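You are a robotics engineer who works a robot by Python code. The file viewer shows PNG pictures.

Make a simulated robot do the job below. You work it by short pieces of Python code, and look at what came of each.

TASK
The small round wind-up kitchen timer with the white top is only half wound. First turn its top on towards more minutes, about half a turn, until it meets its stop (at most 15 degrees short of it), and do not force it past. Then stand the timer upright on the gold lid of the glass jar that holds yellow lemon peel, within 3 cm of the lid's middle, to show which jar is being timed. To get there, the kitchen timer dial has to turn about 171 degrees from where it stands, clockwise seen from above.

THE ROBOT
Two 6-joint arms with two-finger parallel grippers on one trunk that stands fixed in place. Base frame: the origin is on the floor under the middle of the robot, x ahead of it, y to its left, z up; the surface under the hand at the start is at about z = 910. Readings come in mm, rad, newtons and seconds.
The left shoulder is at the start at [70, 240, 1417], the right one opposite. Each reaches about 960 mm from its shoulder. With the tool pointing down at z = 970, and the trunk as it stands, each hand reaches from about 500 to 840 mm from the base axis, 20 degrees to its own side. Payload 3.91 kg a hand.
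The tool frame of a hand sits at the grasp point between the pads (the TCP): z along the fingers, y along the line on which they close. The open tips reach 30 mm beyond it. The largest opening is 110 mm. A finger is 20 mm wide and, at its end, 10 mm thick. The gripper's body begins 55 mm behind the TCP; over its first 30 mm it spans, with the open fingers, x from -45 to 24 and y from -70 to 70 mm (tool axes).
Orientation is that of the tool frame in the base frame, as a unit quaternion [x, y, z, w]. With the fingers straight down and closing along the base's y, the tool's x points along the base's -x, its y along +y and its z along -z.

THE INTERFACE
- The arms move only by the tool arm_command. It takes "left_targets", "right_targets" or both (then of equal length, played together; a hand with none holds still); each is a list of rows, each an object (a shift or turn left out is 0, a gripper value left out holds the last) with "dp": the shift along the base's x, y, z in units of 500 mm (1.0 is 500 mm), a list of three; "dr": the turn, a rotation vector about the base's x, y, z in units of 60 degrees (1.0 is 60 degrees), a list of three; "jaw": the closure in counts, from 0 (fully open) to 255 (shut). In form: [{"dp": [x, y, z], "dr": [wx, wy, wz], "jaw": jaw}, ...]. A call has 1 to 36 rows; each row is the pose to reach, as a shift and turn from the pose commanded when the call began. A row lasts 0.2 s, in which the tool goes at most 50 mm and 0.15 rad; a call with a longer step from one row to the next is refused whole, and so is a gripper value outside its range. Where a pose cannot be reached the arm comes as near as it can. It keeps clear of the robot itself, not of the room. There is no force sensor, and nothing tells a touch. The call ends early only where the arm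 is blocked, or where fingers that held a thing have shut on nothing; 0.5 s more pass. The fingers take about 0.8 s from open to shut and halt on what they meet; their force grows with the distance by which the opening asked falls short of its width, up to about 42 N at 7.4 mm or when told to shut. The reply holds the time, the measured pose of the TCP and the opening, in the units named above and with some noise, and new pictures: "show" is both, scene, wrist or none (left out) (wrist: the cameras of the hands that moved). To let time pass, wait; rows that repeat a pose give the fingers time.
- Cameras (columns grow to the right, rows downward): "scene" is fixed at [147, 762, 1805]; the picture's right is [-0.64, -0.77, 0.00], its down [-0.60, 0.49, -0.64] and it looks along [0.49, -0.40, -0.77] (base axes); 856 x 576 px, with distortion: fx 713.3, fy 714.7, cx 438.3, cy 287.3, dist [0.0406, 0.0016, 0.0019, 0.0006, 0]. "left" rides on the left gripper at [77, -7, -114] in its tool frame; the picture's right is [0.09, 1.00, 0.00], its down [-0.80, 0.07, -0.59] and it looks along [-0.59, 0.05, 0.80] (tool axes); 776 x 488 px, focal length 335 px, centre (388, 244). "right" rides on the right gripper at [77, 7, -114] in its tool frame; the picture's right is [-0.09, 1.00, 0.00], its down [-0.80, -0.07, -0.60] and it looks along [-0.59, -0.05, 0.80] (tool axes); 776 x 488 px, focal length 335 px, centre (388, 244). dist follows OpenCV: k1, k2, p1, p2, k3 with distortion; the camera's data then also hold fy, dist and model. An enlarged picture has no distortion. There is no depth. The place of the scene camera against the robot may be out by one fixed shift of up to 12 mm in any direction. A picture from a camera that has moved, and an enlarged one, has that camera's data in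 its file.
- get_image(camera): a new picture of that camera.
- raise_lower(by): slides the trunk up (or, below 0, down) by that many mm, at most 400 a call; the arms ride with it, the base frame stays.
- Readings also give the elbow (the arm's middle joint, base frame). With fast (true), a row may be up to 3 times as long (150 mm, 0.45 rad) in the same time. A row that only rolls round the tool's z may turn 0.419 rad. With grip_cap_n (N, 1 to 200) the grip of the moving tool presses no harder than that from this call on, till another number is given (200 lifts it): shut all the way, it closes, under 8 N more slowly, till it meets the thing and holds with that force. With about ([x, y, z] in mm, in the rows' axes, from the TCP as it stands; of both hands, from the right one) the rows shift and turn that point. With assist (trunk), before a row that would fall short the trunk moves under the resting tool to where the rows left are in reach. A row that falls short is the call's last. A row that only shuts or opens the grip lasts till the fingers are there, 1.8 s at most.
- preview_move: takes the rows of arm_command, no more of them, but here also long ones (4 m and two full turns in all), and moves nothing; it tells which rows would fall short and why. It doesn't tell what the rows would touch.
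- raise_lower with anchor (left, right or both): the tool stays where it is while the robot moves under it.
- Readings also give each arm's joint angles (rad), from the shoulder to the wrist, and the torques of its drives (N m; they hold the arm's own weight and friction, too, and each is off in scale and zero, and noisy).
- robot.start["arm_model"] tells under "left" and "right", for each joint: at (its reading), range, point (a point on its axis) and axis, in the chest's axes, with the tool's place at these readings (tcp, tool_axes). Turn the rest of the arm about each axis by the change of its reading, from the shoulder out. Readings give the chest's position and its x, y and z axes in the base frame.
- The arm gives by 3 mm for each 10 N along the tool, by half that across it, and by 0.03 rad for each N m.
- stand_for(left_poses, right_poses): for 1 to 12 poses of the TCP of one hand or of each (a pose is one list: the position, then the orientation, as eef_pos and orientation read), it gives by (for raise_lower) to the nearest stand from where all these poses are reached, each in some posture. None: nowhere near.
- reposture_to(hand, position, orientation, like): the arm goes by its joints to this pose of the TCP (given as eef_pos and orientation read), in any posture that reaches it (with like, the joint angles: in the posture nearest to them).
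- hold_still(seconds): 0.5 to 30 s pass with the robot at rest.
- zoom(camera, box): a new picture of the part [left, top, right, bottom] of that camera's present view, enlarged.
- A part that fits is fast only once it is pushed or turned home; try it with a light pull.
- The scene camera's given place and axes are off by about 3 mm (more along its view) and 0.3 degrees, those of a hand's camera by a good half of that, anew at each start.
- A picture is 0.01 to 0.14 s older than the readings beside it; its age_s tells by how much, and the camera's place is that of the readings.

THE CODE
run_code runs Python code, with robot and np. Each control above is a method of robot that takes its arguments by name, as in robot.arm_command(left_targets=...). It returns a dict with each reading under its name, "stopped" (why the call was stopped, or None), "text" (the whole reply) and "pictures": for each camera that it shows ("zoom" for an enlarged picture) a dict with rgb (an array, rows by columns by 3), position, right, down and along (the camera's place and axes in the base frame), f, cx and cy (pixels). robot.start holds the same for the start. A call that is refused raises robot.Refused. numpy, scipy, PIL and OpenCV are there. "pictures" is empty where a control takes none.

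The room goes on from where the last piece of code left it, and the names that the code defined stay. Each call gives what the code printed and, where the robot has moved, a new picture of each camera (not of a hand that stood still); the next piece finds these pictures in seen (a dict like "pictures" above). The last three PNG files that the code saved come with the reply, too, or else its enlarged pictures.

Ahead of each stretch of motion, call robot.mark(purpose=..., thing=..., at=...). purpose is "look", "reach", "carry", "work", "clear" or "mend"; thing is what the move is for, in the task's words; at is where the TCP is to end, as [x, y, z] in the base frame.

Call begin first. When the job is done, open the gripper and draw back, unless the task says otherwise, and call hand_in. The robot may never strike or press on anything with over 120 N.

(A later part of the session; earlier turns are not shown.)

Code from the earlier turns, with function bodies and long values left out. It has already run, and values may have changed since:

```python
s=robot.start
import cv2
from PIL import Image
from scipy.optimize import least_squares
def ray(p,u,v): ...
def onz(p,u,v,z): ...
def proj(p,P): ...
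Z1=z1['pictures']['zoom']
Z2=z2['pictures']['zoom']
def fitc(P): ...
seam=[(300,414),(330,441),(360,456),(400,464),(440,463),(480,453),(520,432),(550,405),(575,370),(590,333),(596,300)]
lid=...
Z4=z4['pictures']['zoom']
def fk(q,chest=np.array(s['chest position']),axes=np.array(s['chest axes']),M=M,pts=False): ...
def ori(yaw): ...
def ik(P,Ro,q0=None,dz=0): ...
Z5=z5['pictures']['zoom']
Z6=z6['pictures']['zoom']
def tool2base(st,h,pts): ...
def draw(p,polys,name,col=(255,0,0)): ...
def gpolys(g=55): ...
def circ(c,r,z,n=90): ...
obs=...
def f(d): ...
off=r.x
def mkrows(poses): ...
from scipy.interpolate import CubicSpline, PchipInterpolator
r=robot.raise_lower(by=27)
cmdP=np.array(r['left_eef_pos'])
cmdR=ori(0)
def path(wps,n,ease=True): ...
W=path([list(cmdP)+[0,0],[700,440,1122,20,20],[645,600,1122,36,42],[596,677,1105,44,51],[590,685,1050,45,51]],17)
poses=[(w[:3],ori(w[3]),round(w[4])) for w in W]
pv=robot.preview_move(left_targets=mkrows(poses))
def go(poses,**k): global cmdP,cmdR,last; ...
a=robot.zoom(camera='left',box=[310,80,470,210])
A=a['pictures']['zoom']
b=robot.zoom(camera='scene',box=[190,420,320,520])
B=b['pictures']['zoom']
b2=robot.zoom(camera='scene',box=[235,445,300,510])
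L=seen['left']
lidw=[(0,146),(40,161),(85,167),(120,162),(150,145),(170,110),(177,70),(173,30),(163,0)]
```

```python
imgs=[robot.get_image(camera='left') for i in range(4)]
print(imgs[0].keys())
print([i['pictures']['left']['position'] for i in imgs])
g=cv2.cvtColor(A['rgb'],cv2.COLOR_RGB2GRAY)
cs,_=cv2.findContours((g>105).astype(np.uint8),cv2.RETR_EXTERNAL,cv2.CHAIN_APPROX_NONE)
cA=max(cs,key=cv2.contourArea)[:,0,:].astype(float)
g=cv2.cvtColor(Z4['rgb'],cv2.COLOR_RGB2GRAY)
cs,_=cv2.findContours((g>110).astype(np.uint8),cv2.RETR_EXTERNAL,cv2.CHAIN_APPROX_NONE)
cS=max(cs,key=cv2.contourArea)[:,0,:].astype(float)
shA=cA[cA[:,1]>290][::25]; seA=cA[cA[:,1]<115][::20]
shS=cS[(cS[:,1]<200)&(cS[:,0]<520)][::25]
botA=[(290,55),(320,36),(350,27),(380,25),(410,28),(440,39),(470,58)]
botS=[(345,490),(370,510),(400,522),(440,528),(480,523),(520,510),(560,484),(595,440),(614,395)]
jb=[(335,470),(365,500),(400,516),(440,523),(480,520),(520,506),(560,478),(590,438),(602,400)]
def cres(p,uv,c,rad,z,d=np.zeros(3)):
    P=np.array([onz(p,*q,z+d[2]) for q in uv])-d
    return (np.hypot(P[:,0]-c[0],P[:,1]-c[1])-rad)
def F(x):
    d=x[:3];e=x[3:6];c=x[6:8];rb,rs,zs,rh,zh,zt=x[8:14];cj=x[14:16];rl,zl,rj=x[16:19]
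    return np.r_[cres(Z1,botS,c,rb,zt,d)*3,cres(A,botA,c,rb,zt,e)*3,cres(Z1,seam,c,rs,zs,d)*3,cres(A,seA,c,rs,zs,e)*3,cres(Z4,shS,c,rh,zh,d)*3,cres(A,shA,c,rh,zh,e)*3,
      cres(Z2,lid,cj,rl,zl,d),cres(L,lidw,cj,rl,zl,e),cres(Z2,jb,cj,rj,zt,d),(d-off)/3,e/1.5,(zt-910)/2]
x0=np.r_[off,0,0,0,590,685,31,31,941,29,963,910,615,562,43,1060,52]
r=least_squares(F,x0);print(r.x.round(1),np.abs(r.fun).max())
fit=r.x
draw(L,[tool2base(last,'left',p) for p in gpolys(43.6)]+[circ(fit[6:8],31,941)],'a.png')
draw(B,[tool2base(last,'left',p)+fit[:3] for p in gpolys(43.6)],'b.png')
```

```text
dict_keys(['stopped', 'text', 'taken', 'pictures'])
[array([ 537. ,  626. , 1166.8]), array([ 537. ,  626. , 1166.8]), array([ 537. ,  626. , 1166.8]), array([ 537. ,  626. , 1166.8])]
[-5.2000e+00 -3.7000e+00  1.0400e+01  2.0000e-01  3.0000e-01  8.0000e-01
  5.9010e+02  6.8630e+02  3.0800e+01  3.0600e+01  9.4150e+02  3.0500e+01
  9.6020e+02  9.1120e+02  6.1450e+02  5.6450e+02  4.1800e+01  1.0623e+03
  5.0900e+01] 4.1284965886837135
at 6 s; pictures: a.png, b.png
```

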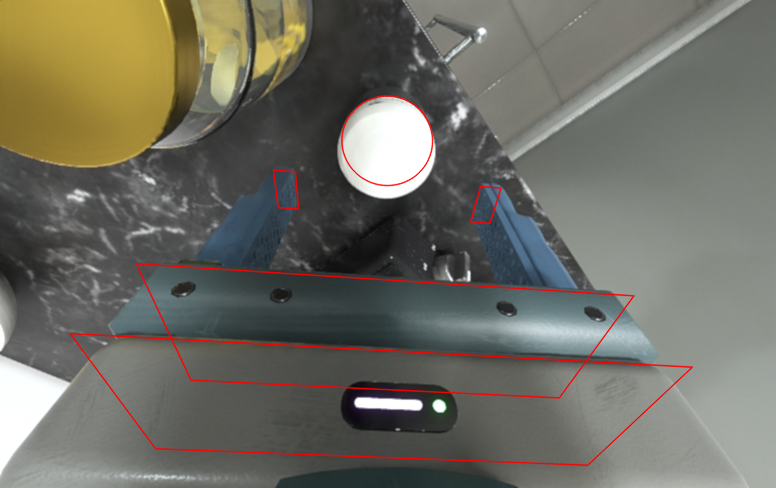

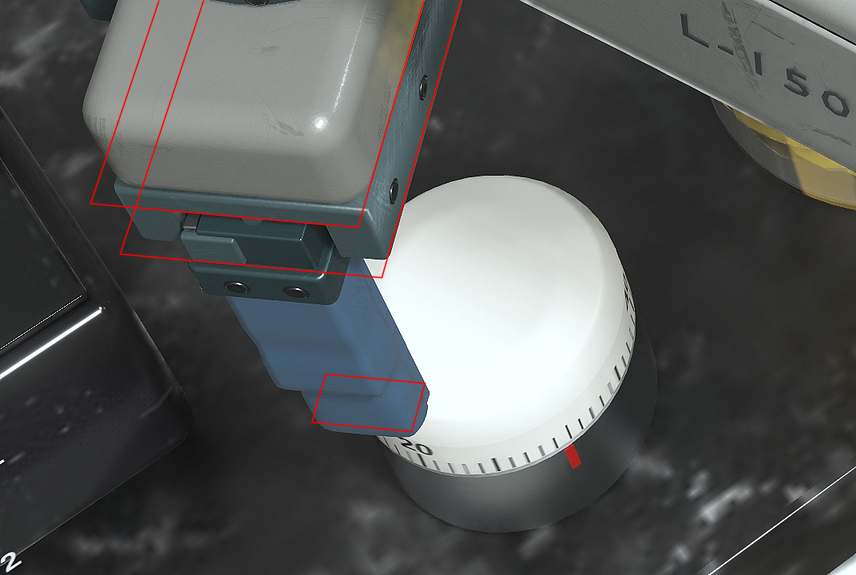

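```python
robot.mark(purpose='reach',thing="kitchen timer's white top",at=[590.3,686.3,976])
W=path([list(cmdP),[590.3,686.3,976]],5)
go([(w,ori(45),None) for w in W])
a=robot.zoom(camera='left',box=[270,110,500,280]);A=a['pictures']['zoom']
b=robot.zoom(camera='scene',box=[200,420,320,520]);B=b['pictures']['zoom']
draw(A,[tool2base(last,'left',p) for p in gpolys(43.6)[:2]]+[circ(fit[6:8],30.6,941.5),circ(fit[6:8],30.5,960.2)],'a.png')
Image.fromarray(B['rgb']).save('b.png')
```

```text
None
clock: 7.8
left_eef_pos: [587.5, 686.4, 978.0]
left_orientation: [-0.383, 0.924, -0.003, -0.001]
left_finger_gap: 87.2
left_joint angles: [0.642, 0.703, 0.0, 0.74, 0.55, -1.524, 0.286]
left_joint torques: [13.83, 15.37, -0.04, 7.28, 0.12, 0.08, -0.16]
left_elbow: [274.5, 506.6, 1205.0]
left joints allow a turn about the tool's z of: [3.142, -2.618]
trunk travel left (down, up): [-939.0, 1.0]
chest position: [5.3, 2.8, 1443.5]
chest axes: [[1.0, 0.0, -0.0036], [0.0, 1.0, -0.0015], [0.0036, 0.0015, 1.0]]
at 8 s; pictures: scene, left, a.png, b.png
```

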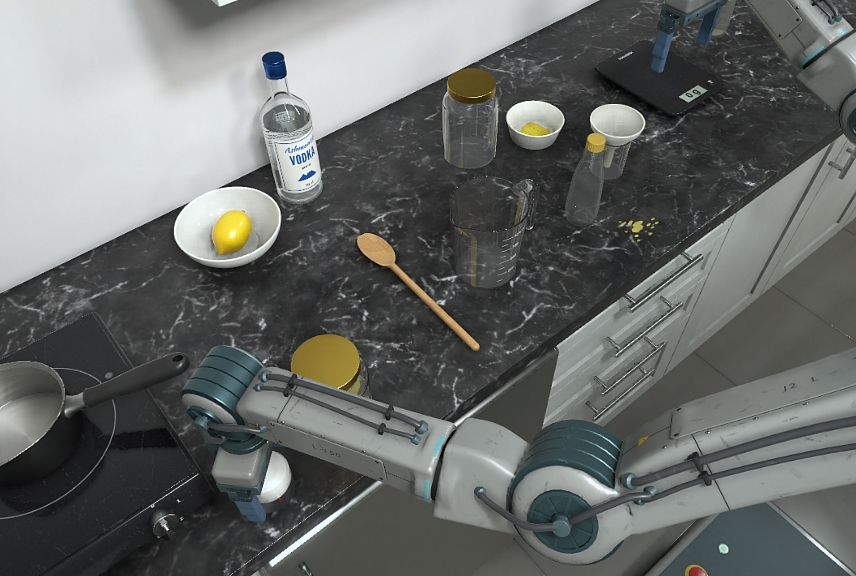

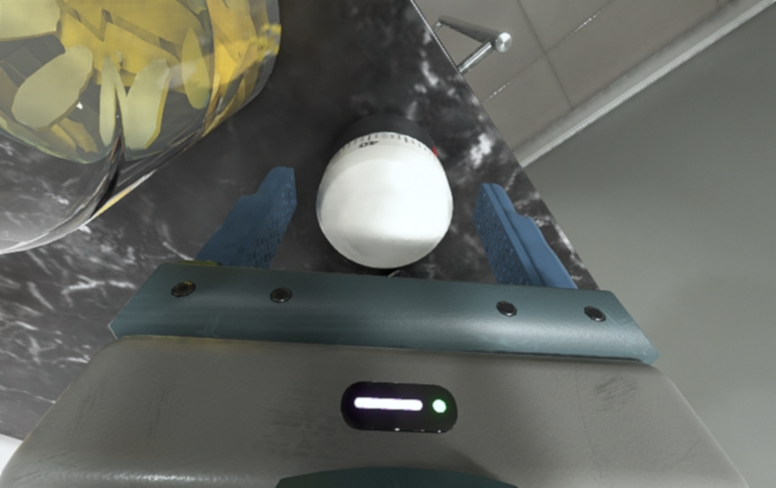

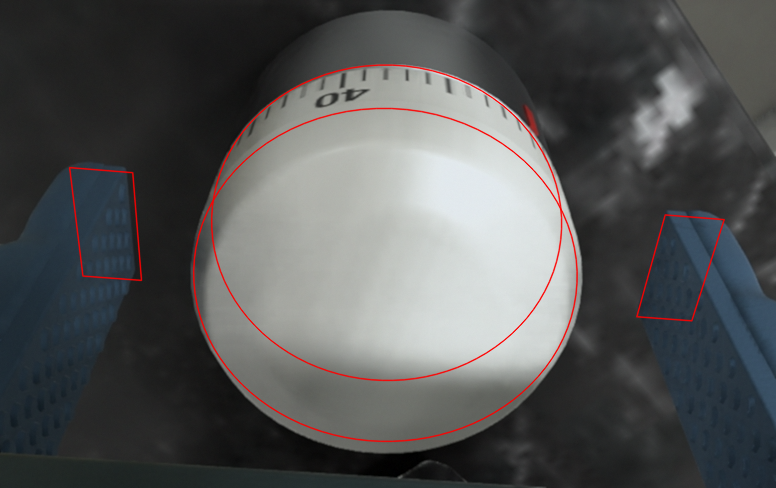

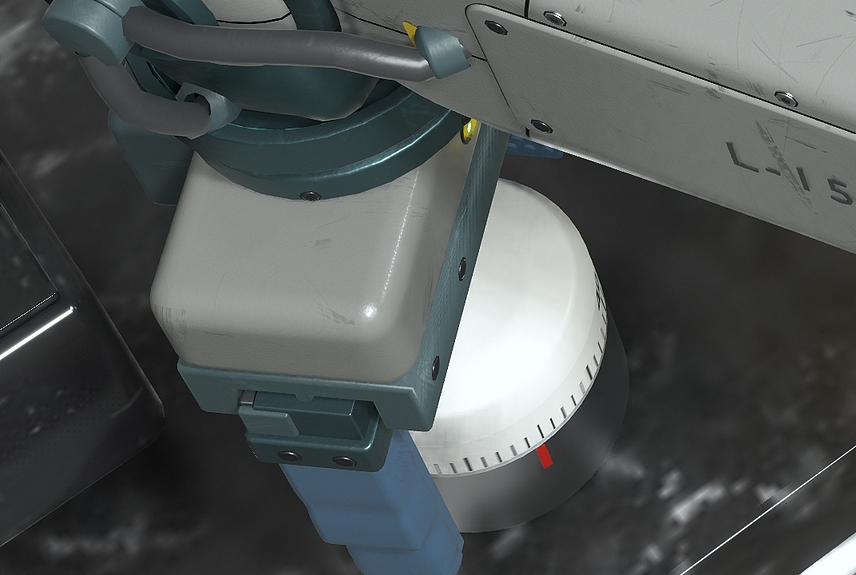

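```python
G=np.array([592.6,686.5,974.5])
go([(G,ori(45),75),(G,ori(45),255)],grip_cap_n=35)
b0=robot.zoom(camera='scene',box=[235,450,310,515])['pictures']['zoom']
a0=robot.zoom(camera='left',box=[290,100,480,230])['pictures']['zoom']
if 55<last['left_finger_gap']<64:
    robot.mark(purpose='work',thing="kitchen timer's white top",at=[590,686,975])
    Gp=G-[0,0,3]
    go([(Gp,ori(45),None)]+[(Gp,ori(45-t),None) for t in (4,11,19,26,30)])
    b1=robot.zoom(camera='scene',box=[235,450,310,515])['pictures']['zoom']
    a1=robot.zoom(camera='left',box=[290,100,480,230])['pictures']['zoom']
    Image.fromarray(np.hstack([b0['rgb'],b1['rgb']])).save('a.png')
    Image.fromarray(np.hstack([a0['rgb'],a1['rgb']])).save('b.png')
```

```text
None
clock: 9.4
left_eef_pos: [590.4, 686.5, 975.5]
left_orientation: [-0.383, 0.924, -0.001, 0.0]
left_finger_gap: 60.6
left_joint angles: [0.653, 0.696, 0.0, 0.724, 0.538, -1.515, 0.281]
left_joint torques: [14.2, 12.84, 0.09, 5.99, 0.26, 0.14, -0.4]
left_elbow: [278.5, 501.8, 1205.7]
left joints allow a turn about the tool's z of: [3.142, -2.618]
trunk travel left (down, up): [-939.0, 1.0]
chest position: [5.2, 2.9, 1443.5]
chest axes: [[1.0, 0.0, -0.0035], [0.0, 1.0, -0.0015], [0.0035, 0.0015, 1.0]]
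None
clock: 11.0
left_eef_pos: [590.8, 686.8, 975.4]
left_orientation: [-0.133, 0.991, -0.001, -0.001]
left_finger_gap: 60.6
left_joint angles: [0.66, 0.695, 0.0, 0.712, 0.534, -1.511, -0.243]
left_joint torques: [12.27, 13.35, -0.23, 4.76, 0.14, -0.01, -0.33]
left_elbow: [276.8, 502.2, 1207.2]
left joints allow a turn about the tool's z of: [2.618, -3.142]
trunk travel left (down, up): [-939.0, 1.0]
chest position: [4.4, 1.5, 1442.4]
chest axes: [[1.0, -0.0001, -0.0032], [0.0001, 1.0, -0.0009], [0.0032, 0.0009, 1.0]]
at 11 s; pictures: scene, left, a.png, b.png
```

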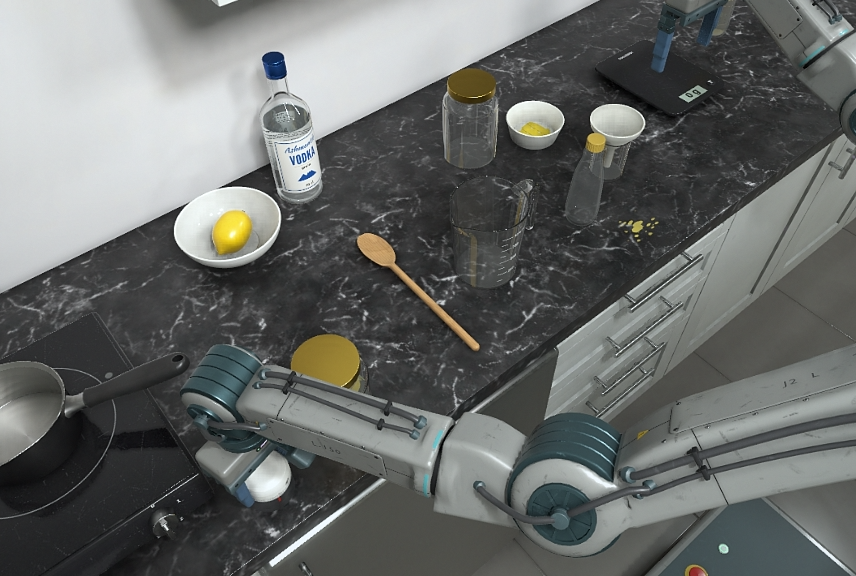

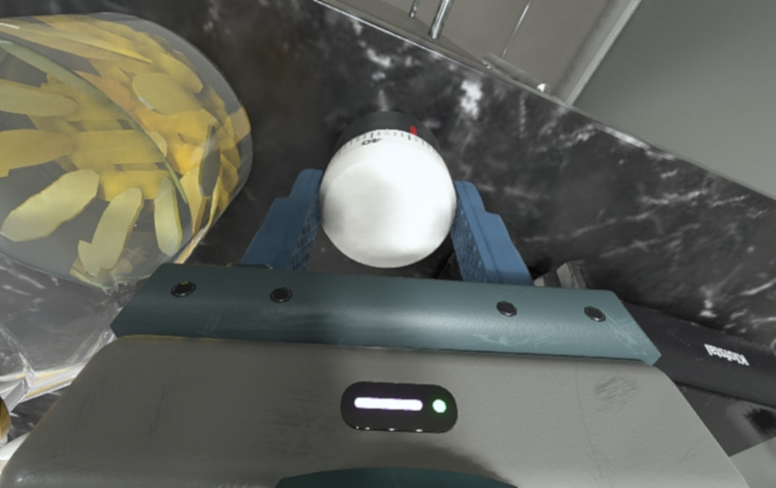

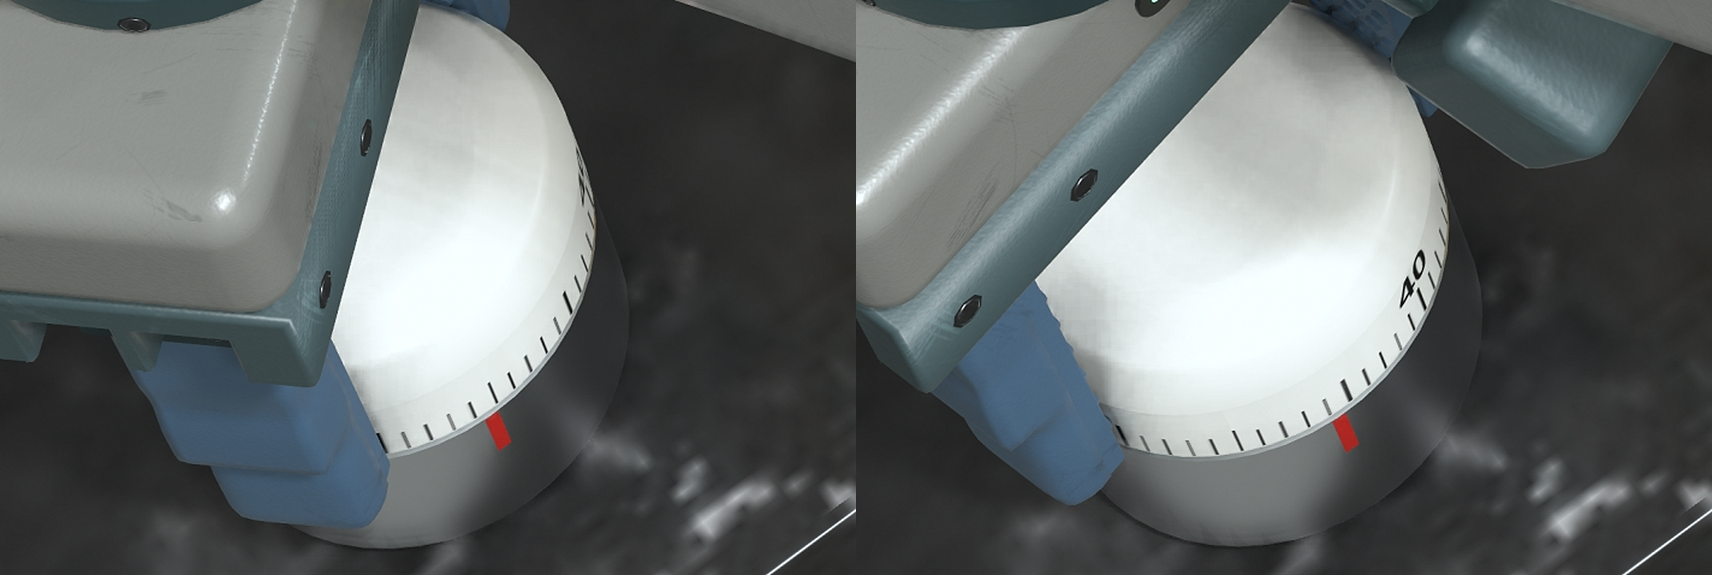

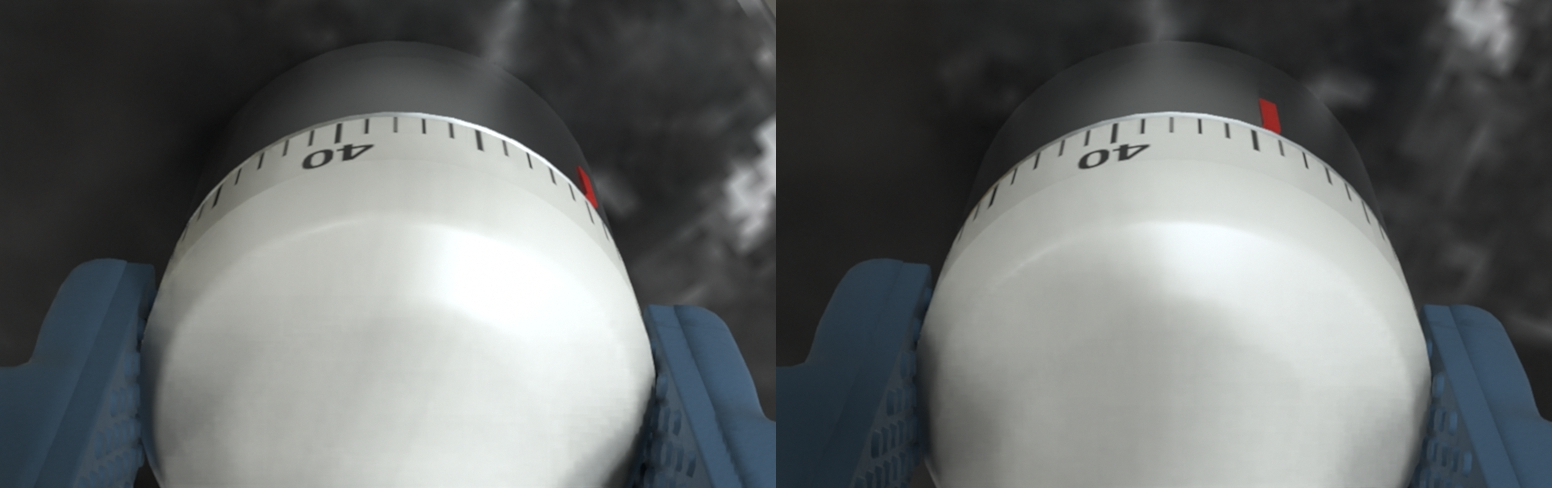

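```python
Gp=G-[0,0,4]
ts=np.r_[4,np.linspace(12,132,16),137]
go([(Gp,ori(15-t),None) for t in ts])
b2=robot.zoom(camera='scene',box=[235,450,310,515])['pictures']['zoom']
a2=robot.zoom(camera='left',box=[290,100,480,230])['pictures']['zoom']
```

```text
None
clock: 15.1
left_eef_pos: [591.3, 686.0, 974.6]
left_orientation: [0.874, 0.486, 0.0, -0.001]
left_finger_gap: 60.6
left_joint angles: [0.66, 0.695, 0.0, 0.712, 0.531, -1.508, -2.632]
left_joint torques: [12.3, 12.24, 0.11, 4.12, 0.11, 0.0, -0.3]
left_elbow: [278.5, 502.0, 1205.2]
left joints allow a turn about the tool's z of: [0.349, -5.585]
trunk travel left (down, up): [-939.0, 1.0]
chest position: [4.3, 1.1, 1442.4]
chest axes: [[1.0, 0.0, -0.0031], [0.0, 1.0, -0.0006], [0.0031, 0.0006, 1.0]]
at 15 s; pictures: scene, left, 039_zoom.png, 040_zoom.png
```

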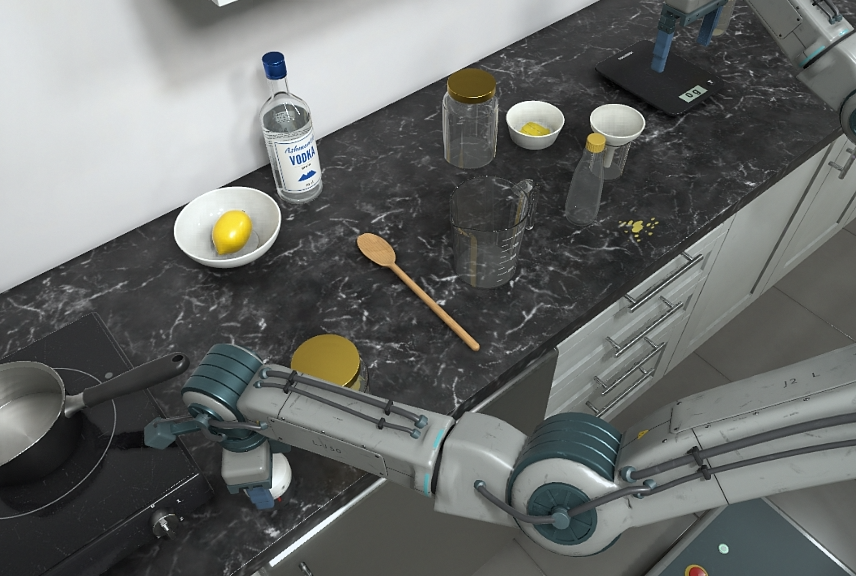

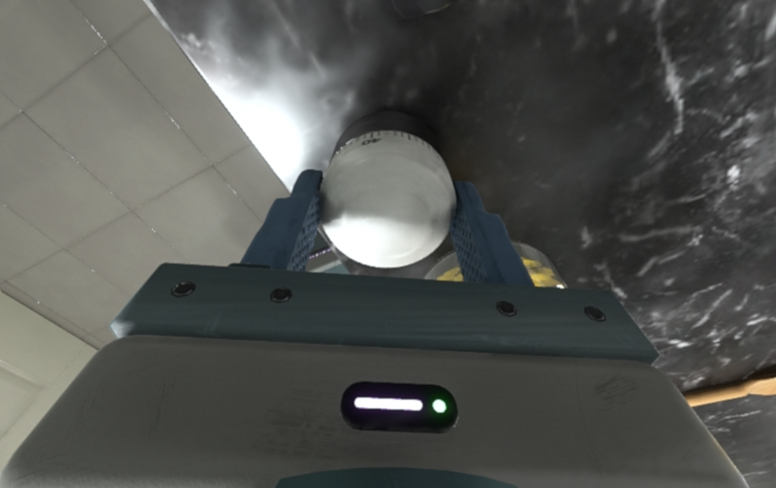

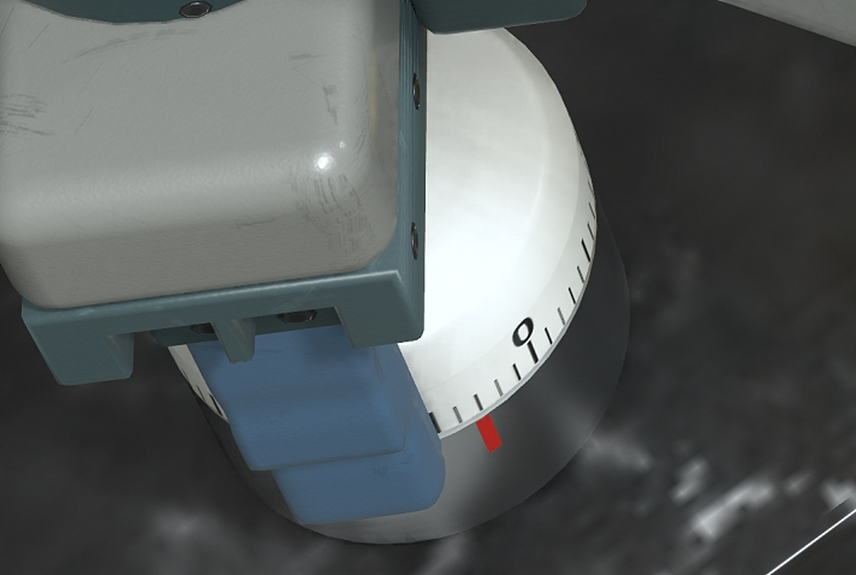

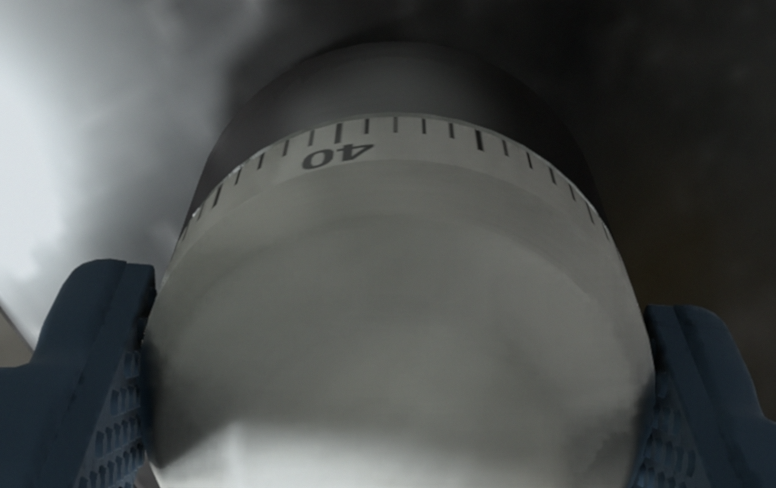

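```python
YF=-129.5
go([(Gp,ori(y),None) for y in (-125.5,-128,YF)])
b3=robot.zoom(camera='scene',box=[235,450,310,515])['pictures']['zoom']
def markaz(p):
    im=p['rgb'].astype(int);m=(im[...,0]>110)&(im[...,0]>2*im[...,1])
    v,u=np.nonzero(m);P=onz(p,u.mean(),v.mean(),936+fit[2])-fit[:3]
    return np.degrees(np.arctan2(P[1]-fit[7],P[0]-fit[6]))%360
print([round(markaz(p),1) for p in (Z4,b0,b1,b2,b3)])
```

```text
None
clock: 16.2
left_eef_pos: [591.3, 686.0, 974.6]
left_orientation: [0.905, 0.425, 0.001, -0.002]
left_finger_gap: 60.6
left_joint angles: [0.66, 0.695, 0.0, 0.712, 0.531, -1.508, -2.768]
left_joint torques: [12.51, 12.28, -0.24, 4.38, 0.08, 0.12, -0.28]
left_elbow: [278.5, 502.0, 1205.2]
left joints allow a turn about the tool's z of: [0.175, -5.76]
trunk travel left (down, up): [-939.0, 1.0]
chest position: [4.2, 1.2, 1442.4]
chest axes: [[1.0, 0.0, -0.0031], [0.0, 1.0, -0.0006], [0.0031, 0.0006, 1.0]]
[np.float64(180.3), np.float64(181.4), np.float64(179.4), np.float64(179.1), np.float64(179.1)]
at 16 s; pictures: scene, left, 043_zoom.png
```

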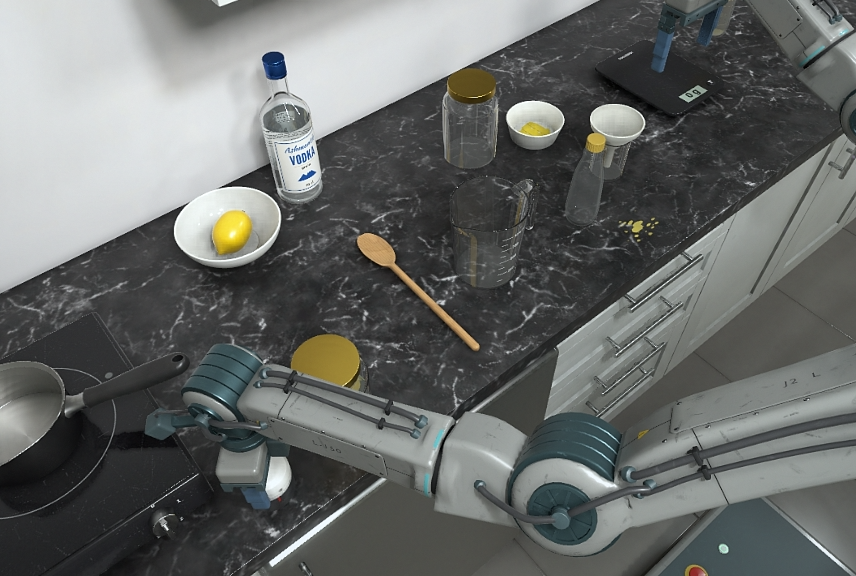

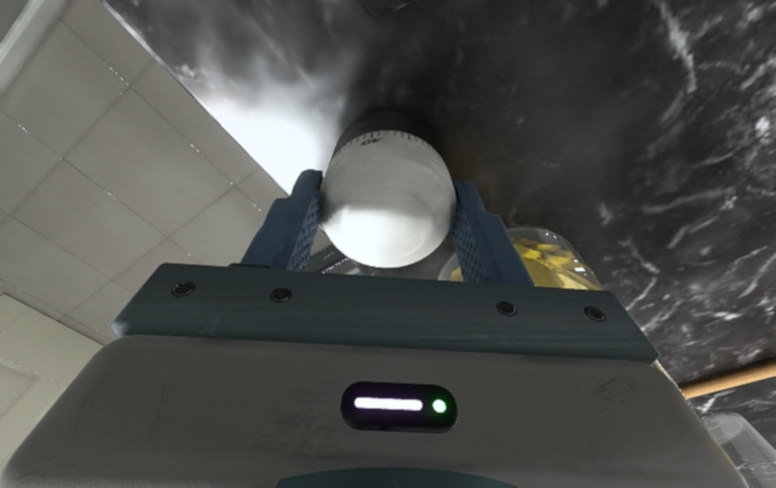

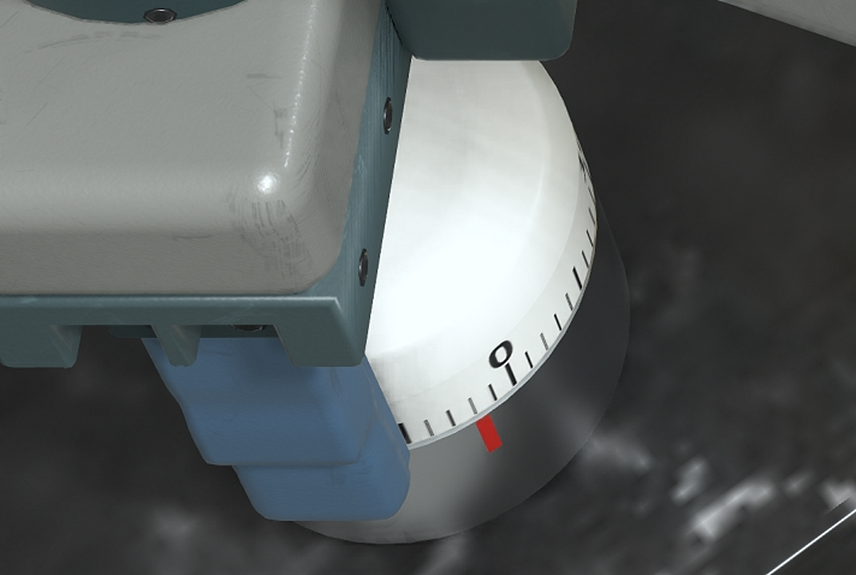

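```python
robot.mark(purpose='carry',thing='kitchen timer',at=[615,565,1126])
W=path([list(Gp),[592.6,686.5,1040],[593,684,1110],[597,665,1139],[606,620,1141],[614,580,1138],[617,565.5,1133]],16)
poses=[(w,ori(YF),None) for w in W]
print(W.round())
pv=robot.preview_move(left_targets=mkrows(poses));print(pv['text'])
if 'fall short' not in pv['text']:
    go(poses)
    b4=robot.zoom(camera='scene',box=[250,270,400,420])['pictures']['zoom']
    a4=robot.zoom(camera='left',box=[270,50,500,280])['pictures']['zoom']
```

```text
[[ 593.  686.  979.]
 [ 593.  686.  990.]
 [ 593.  686. 1005.]
 [ 593.  686. 1023.]
 [ 593.  686. 1043.]
 [ 593.  686. 1064.]
 [ 593.  685. 1087.]
 [ 593.  684. 1109.]
 [ 595.  674. 1132.]
 [ 598.  658. 1140.]
 [ 603.  636. 1141.]
 [ 607.  616. 1141.]
 [ 610.  599. 1140.]
 [ 613.  584. 1139.]
 [ 615.  573. 1136.]
 [ 617.  566. 1133.]]
every row is in reach
None
clock: 19.9
left_eef_pos: [614.4, 564.8, 1134.6]
left_orientation: [0.905, 0.425, 0.0, -0.001]
left_finger_gap: 60.6
left_joint angles: [0.648, 0.658, 0.0, 1.293, 0.56, -1.988, -2.447]
left_joint torques: [16.1, 12.37, -0.24, 6.11, -0.01, 0.03, -0.25]
left_elbow: [279.4, 494.8, 1196.7]
left joints allow a turn about the tool's z of: [0.524, -5.411]
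trunk travel left (down, up): [-939.0, 1.0]
chest position: [5.6, 2.2, 1443.4]
chest axes: [[1.0, 0.0, -0.0039], [0.0, 1.0, -0.0014], [0.0039, 0.0014, 1.0]]
at 20 s; pictures: scene, left, 047_zoom.png, 048_zoom.png
```

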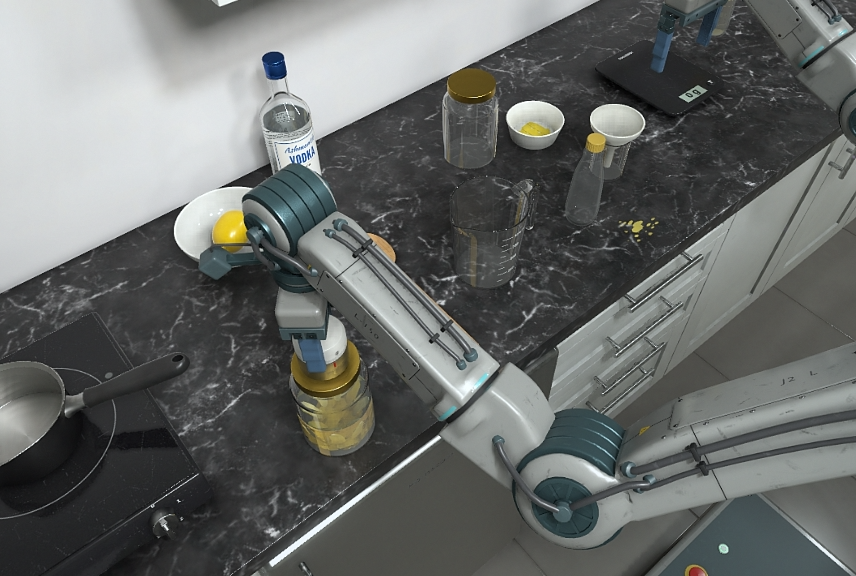

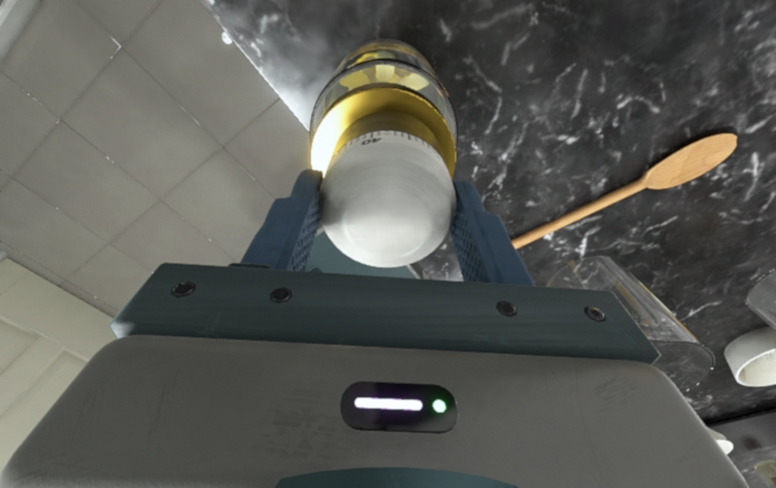

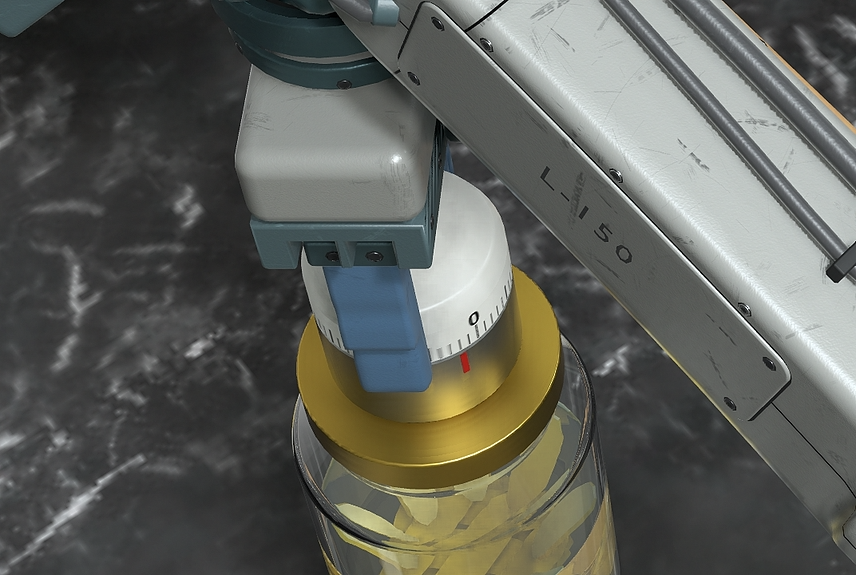

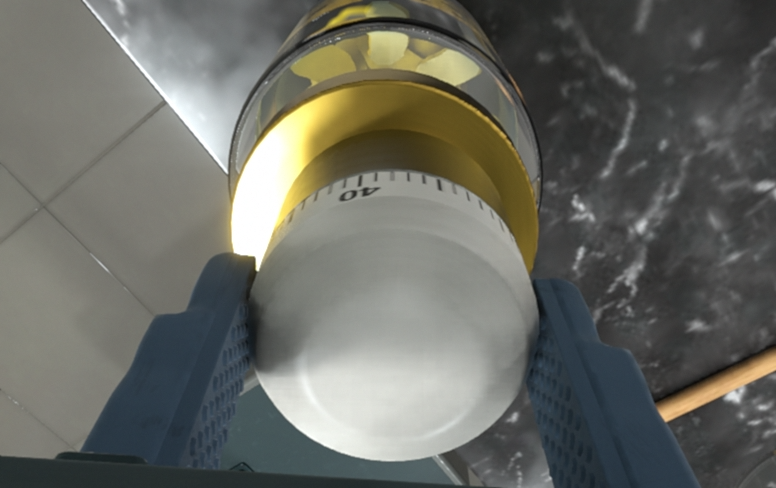

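```python
lidA=[(232,225),(240,177),(265,133),(310,97),(350,85),(390,81),(430,88),(470,106),(505,140),(528,190),(537,235)]
for z in (1058,1060,1062,1064): print(z,fitc(np.array([onz(a4,*p,z) for p in lidA])))
tb=[(330,376),(350,403),(380,417),(415,423),(450,419),(480,404),(505,381),(520,350)]
for z in (1066,1070,1074): print('timer foot',z,fitc(np.array([onz(b4,*p,z+fit[2])-fit[:3] for p in tb])))
Pl=np.array([617,565.5,1123.5])
go([(Pl+[0,0,d],ori(YF),None) for d in (5,2,0)])
b5=robot.zoom(camera='scene',box=[250,270,400,420])['pictures']['zoom']
a5=robot.zoom(camera='left',box=[270,50,500,280])['pictures']['zoom']
```

```text
1058 (array([610.5169722 , 562.53528307,  42.79202864]), np.float64(0.632173985456582))
1060 (array([611.03332945, 563.21837721,  42.3427685 ]), np.float64(0.6255369880588901))
1062 (array([611.5496867 , 563.90147135,  41.89350836]), np.float64(0.6188999907835466))
1064 (array([612.06604394, 564.58456549,  41.44424821]), np.float64(0.6122629934408792))
timer foot 1066 (array([616.94186504, 564.06614006,  31.25292376]), np.float64(0.44625964202754176))
timer foot 1070 (array([614.39012166, 565.17341336,  31.08133677]), np.float64(0.4438095560194242))
timer foot 1074 (array([611.83837827, 566.28068667,  30.90974978]), np.float64(0.44135947004025056))
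None
clock: 20.8
left_eef_pos: [615.6, 563.1, 1132.6]
left_orientation: [0.905, 0.424, 0.002, -0.001]
left_finger_gap: 60.6
left_joint angles: [0.649, 0.656, 0.0, 1.283, 0.555, -1.977, -2.454]
left_joint torques: [9.79, 7.82, -0.28, 1.64, 0.05, -0.04, -0.36]
left_elbow: [285.0, 490.7, 1196.0]
left joints allow a turn about the tool's z of: [0.524, -5.411]
trunk travel left (down, up): [-939.0, 1.0]
chest position: [3.1, 0.1, 1442.1]
chest axes: [[1.0, -0.0001, -0.0024], [0.0001, 1.0, 0.0004], [0.0024, -0.0004, 1.0]]
at 21 s; pictures: scene, 051_zoom.png, 052_zoom.png
```

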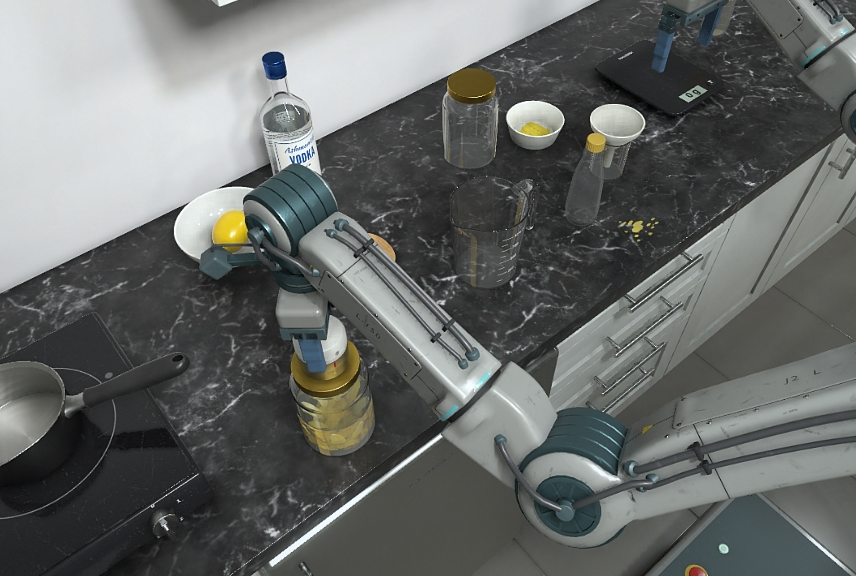

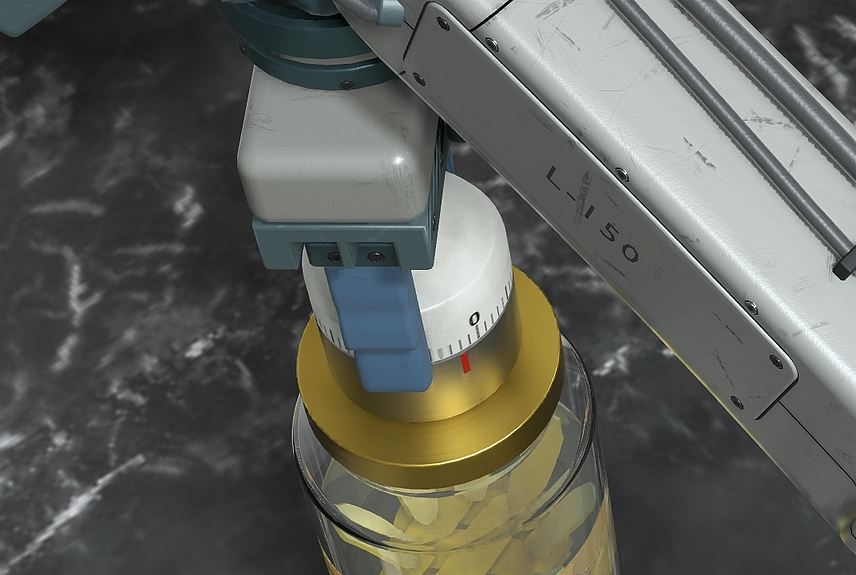

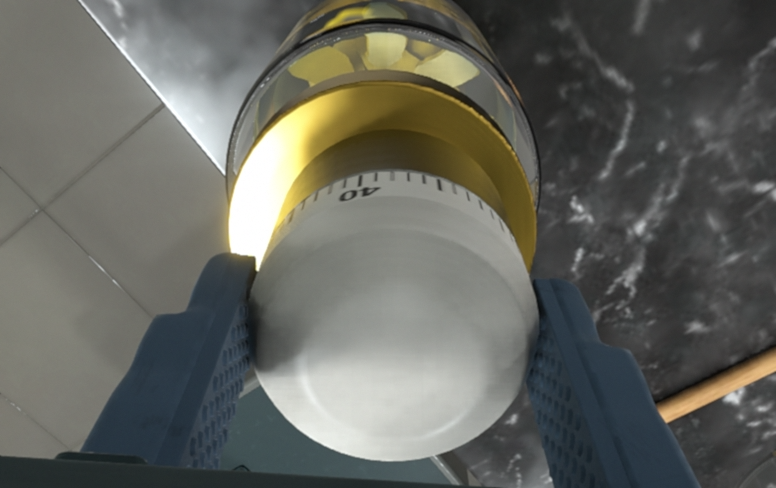

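```python
Pr=np.array([617,565.5,1131])
u=np.array([np.cos(np.radians(50.5)),np.sin(np.radians(50.5)),0])
W=path([Pr,Pr+u*20+[0,0,18],Pr+u*55+[0,0,50],Pr+u*100+[0,0,85]],7)
ret=[(w,ori(YF),None) for w in W]
print([ik(w,ori(YF),q0=last['left_joint angles'],dz=27)[0][5].round(3) for w in W])
pv=robot.preview_move(left_targets=mkrows([(Pr,ori(YF),None)]+ret));print(pv['text'])
if 'fall short' not in pv['text']:
    robot.mark(purpose='clear',thing='kitchen timer',at=W[-1].round().tolist())
    go([(Pr,ori(YF),None),(Pr,ori(YF),0)]+ret)
    b6=robot.zoom(camera='scene',box=[270,300,380,400])['pictures']['zoom']
```

```text
[np.float64(-1.966), np.float64(-1.969), np.float64(-1.968), np.float64(-1.96), np.float64(-1.941), np.float64(-1.915), np.float64(-1.894)]
every row is in reach
None
clock: 24.3
left_eef_pos: [677.5, 642.1, 1217.6]
left_orientation: [0.905, 0.425, -0.002, 0.0]
left_finger_gap: 110.1
left_joint angles: [1.063, 0.635, 0.0, 0.805, 0.314, -1.936, -2.721]
left_joint torques: [17.69, 8.8, -0.35, 7.49, 0.24, 0.1, -0.14]
left_elbow: [364.7, 482.3, 1300.3]
left joints allow a turn about the tool's z of: [0.175, -5.585]
trunk travel left (down, up): [-939.0, 1.0]
chest position: [5.8, 1.0, 1441.9]
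chest axes: [[1.0, 0.0, -0.0041], [0.0, 1.0, -0.0013], [0.0041, 0.0013, 1.0]]
at 24 s; pictures: scene, left, 056_zoom.png
```

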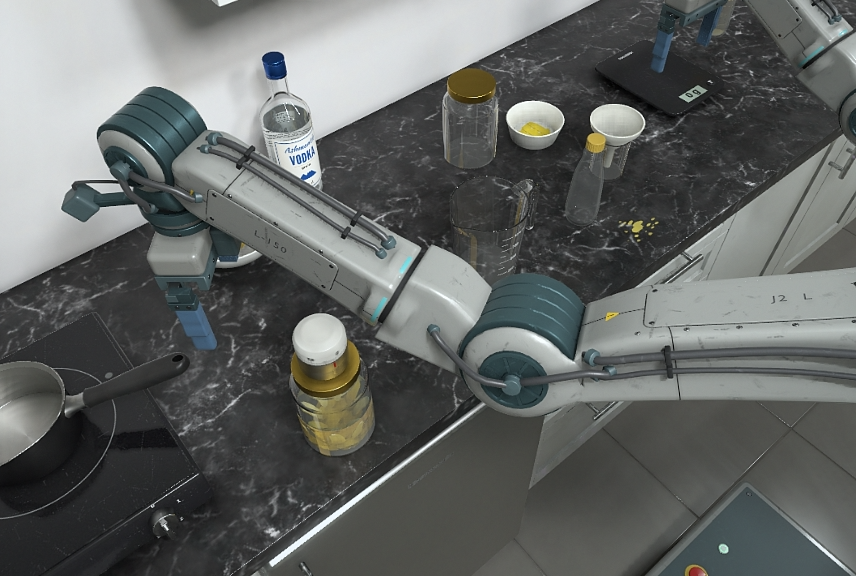

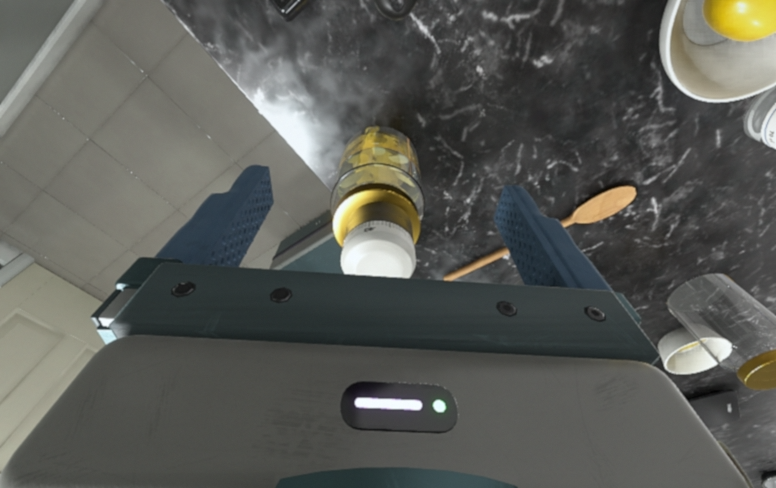

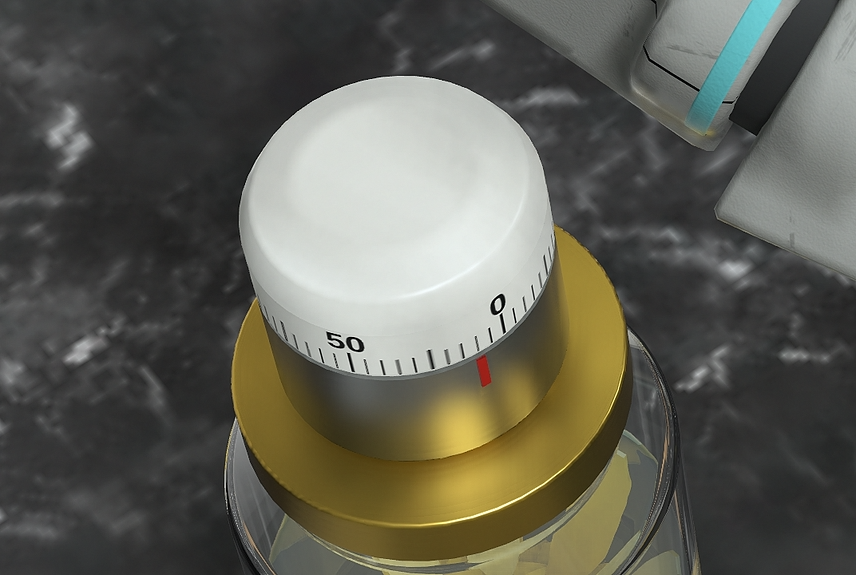

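```python
zl=1068+fit[2]
t=fitc(np.array([onz(b6,*p,zl) for p in [(290,405),(320,435),(360,453),(410,462),(460,456),(505,436),(545,397),(567,345)]]))
l=fitc(np.array([onz(b6,*p,zl) for p in [(232,370),(245,430),(285,482),(340,514),(410,525),(480,513),(545,479),(600,420),(627,350),(612,285),(570,236)]]))
print(t,l,np.linalg.norm(t[0][:2]-l[0][:2]))
def az(p,uv,c,z):
    P=onz(p,*uv,z);return np.degrees(np.arctan2(P[1]-c[1],P[0]-c[0]))%360
end=360-(az(b6,(504,334),t[0],zl+32)-az(b6,(482,357),t[0],zl+30))
c0=fit[6:8]+fit[:2]
st=180-(az(Z4,(535,454),c0,943+fit[2])-az(Z4,(535,465),c0,941+fit[2]))
print(st,end,end-st)
```

```text
(array([609.95798556, 560.95989137,  30.68942442]), np.float64(0.5128606677650893)) (array([605.74724908, 562.36335777,  41.11706907]), np.float64(0.5300116896572078)) 4.438470422465423
178.7480022576774 348.6175329555412 169.8695306978638
at 24 s; pictures: none, as the robot has not moved
```

Request:
hand_in()

```text
Handed in.
```

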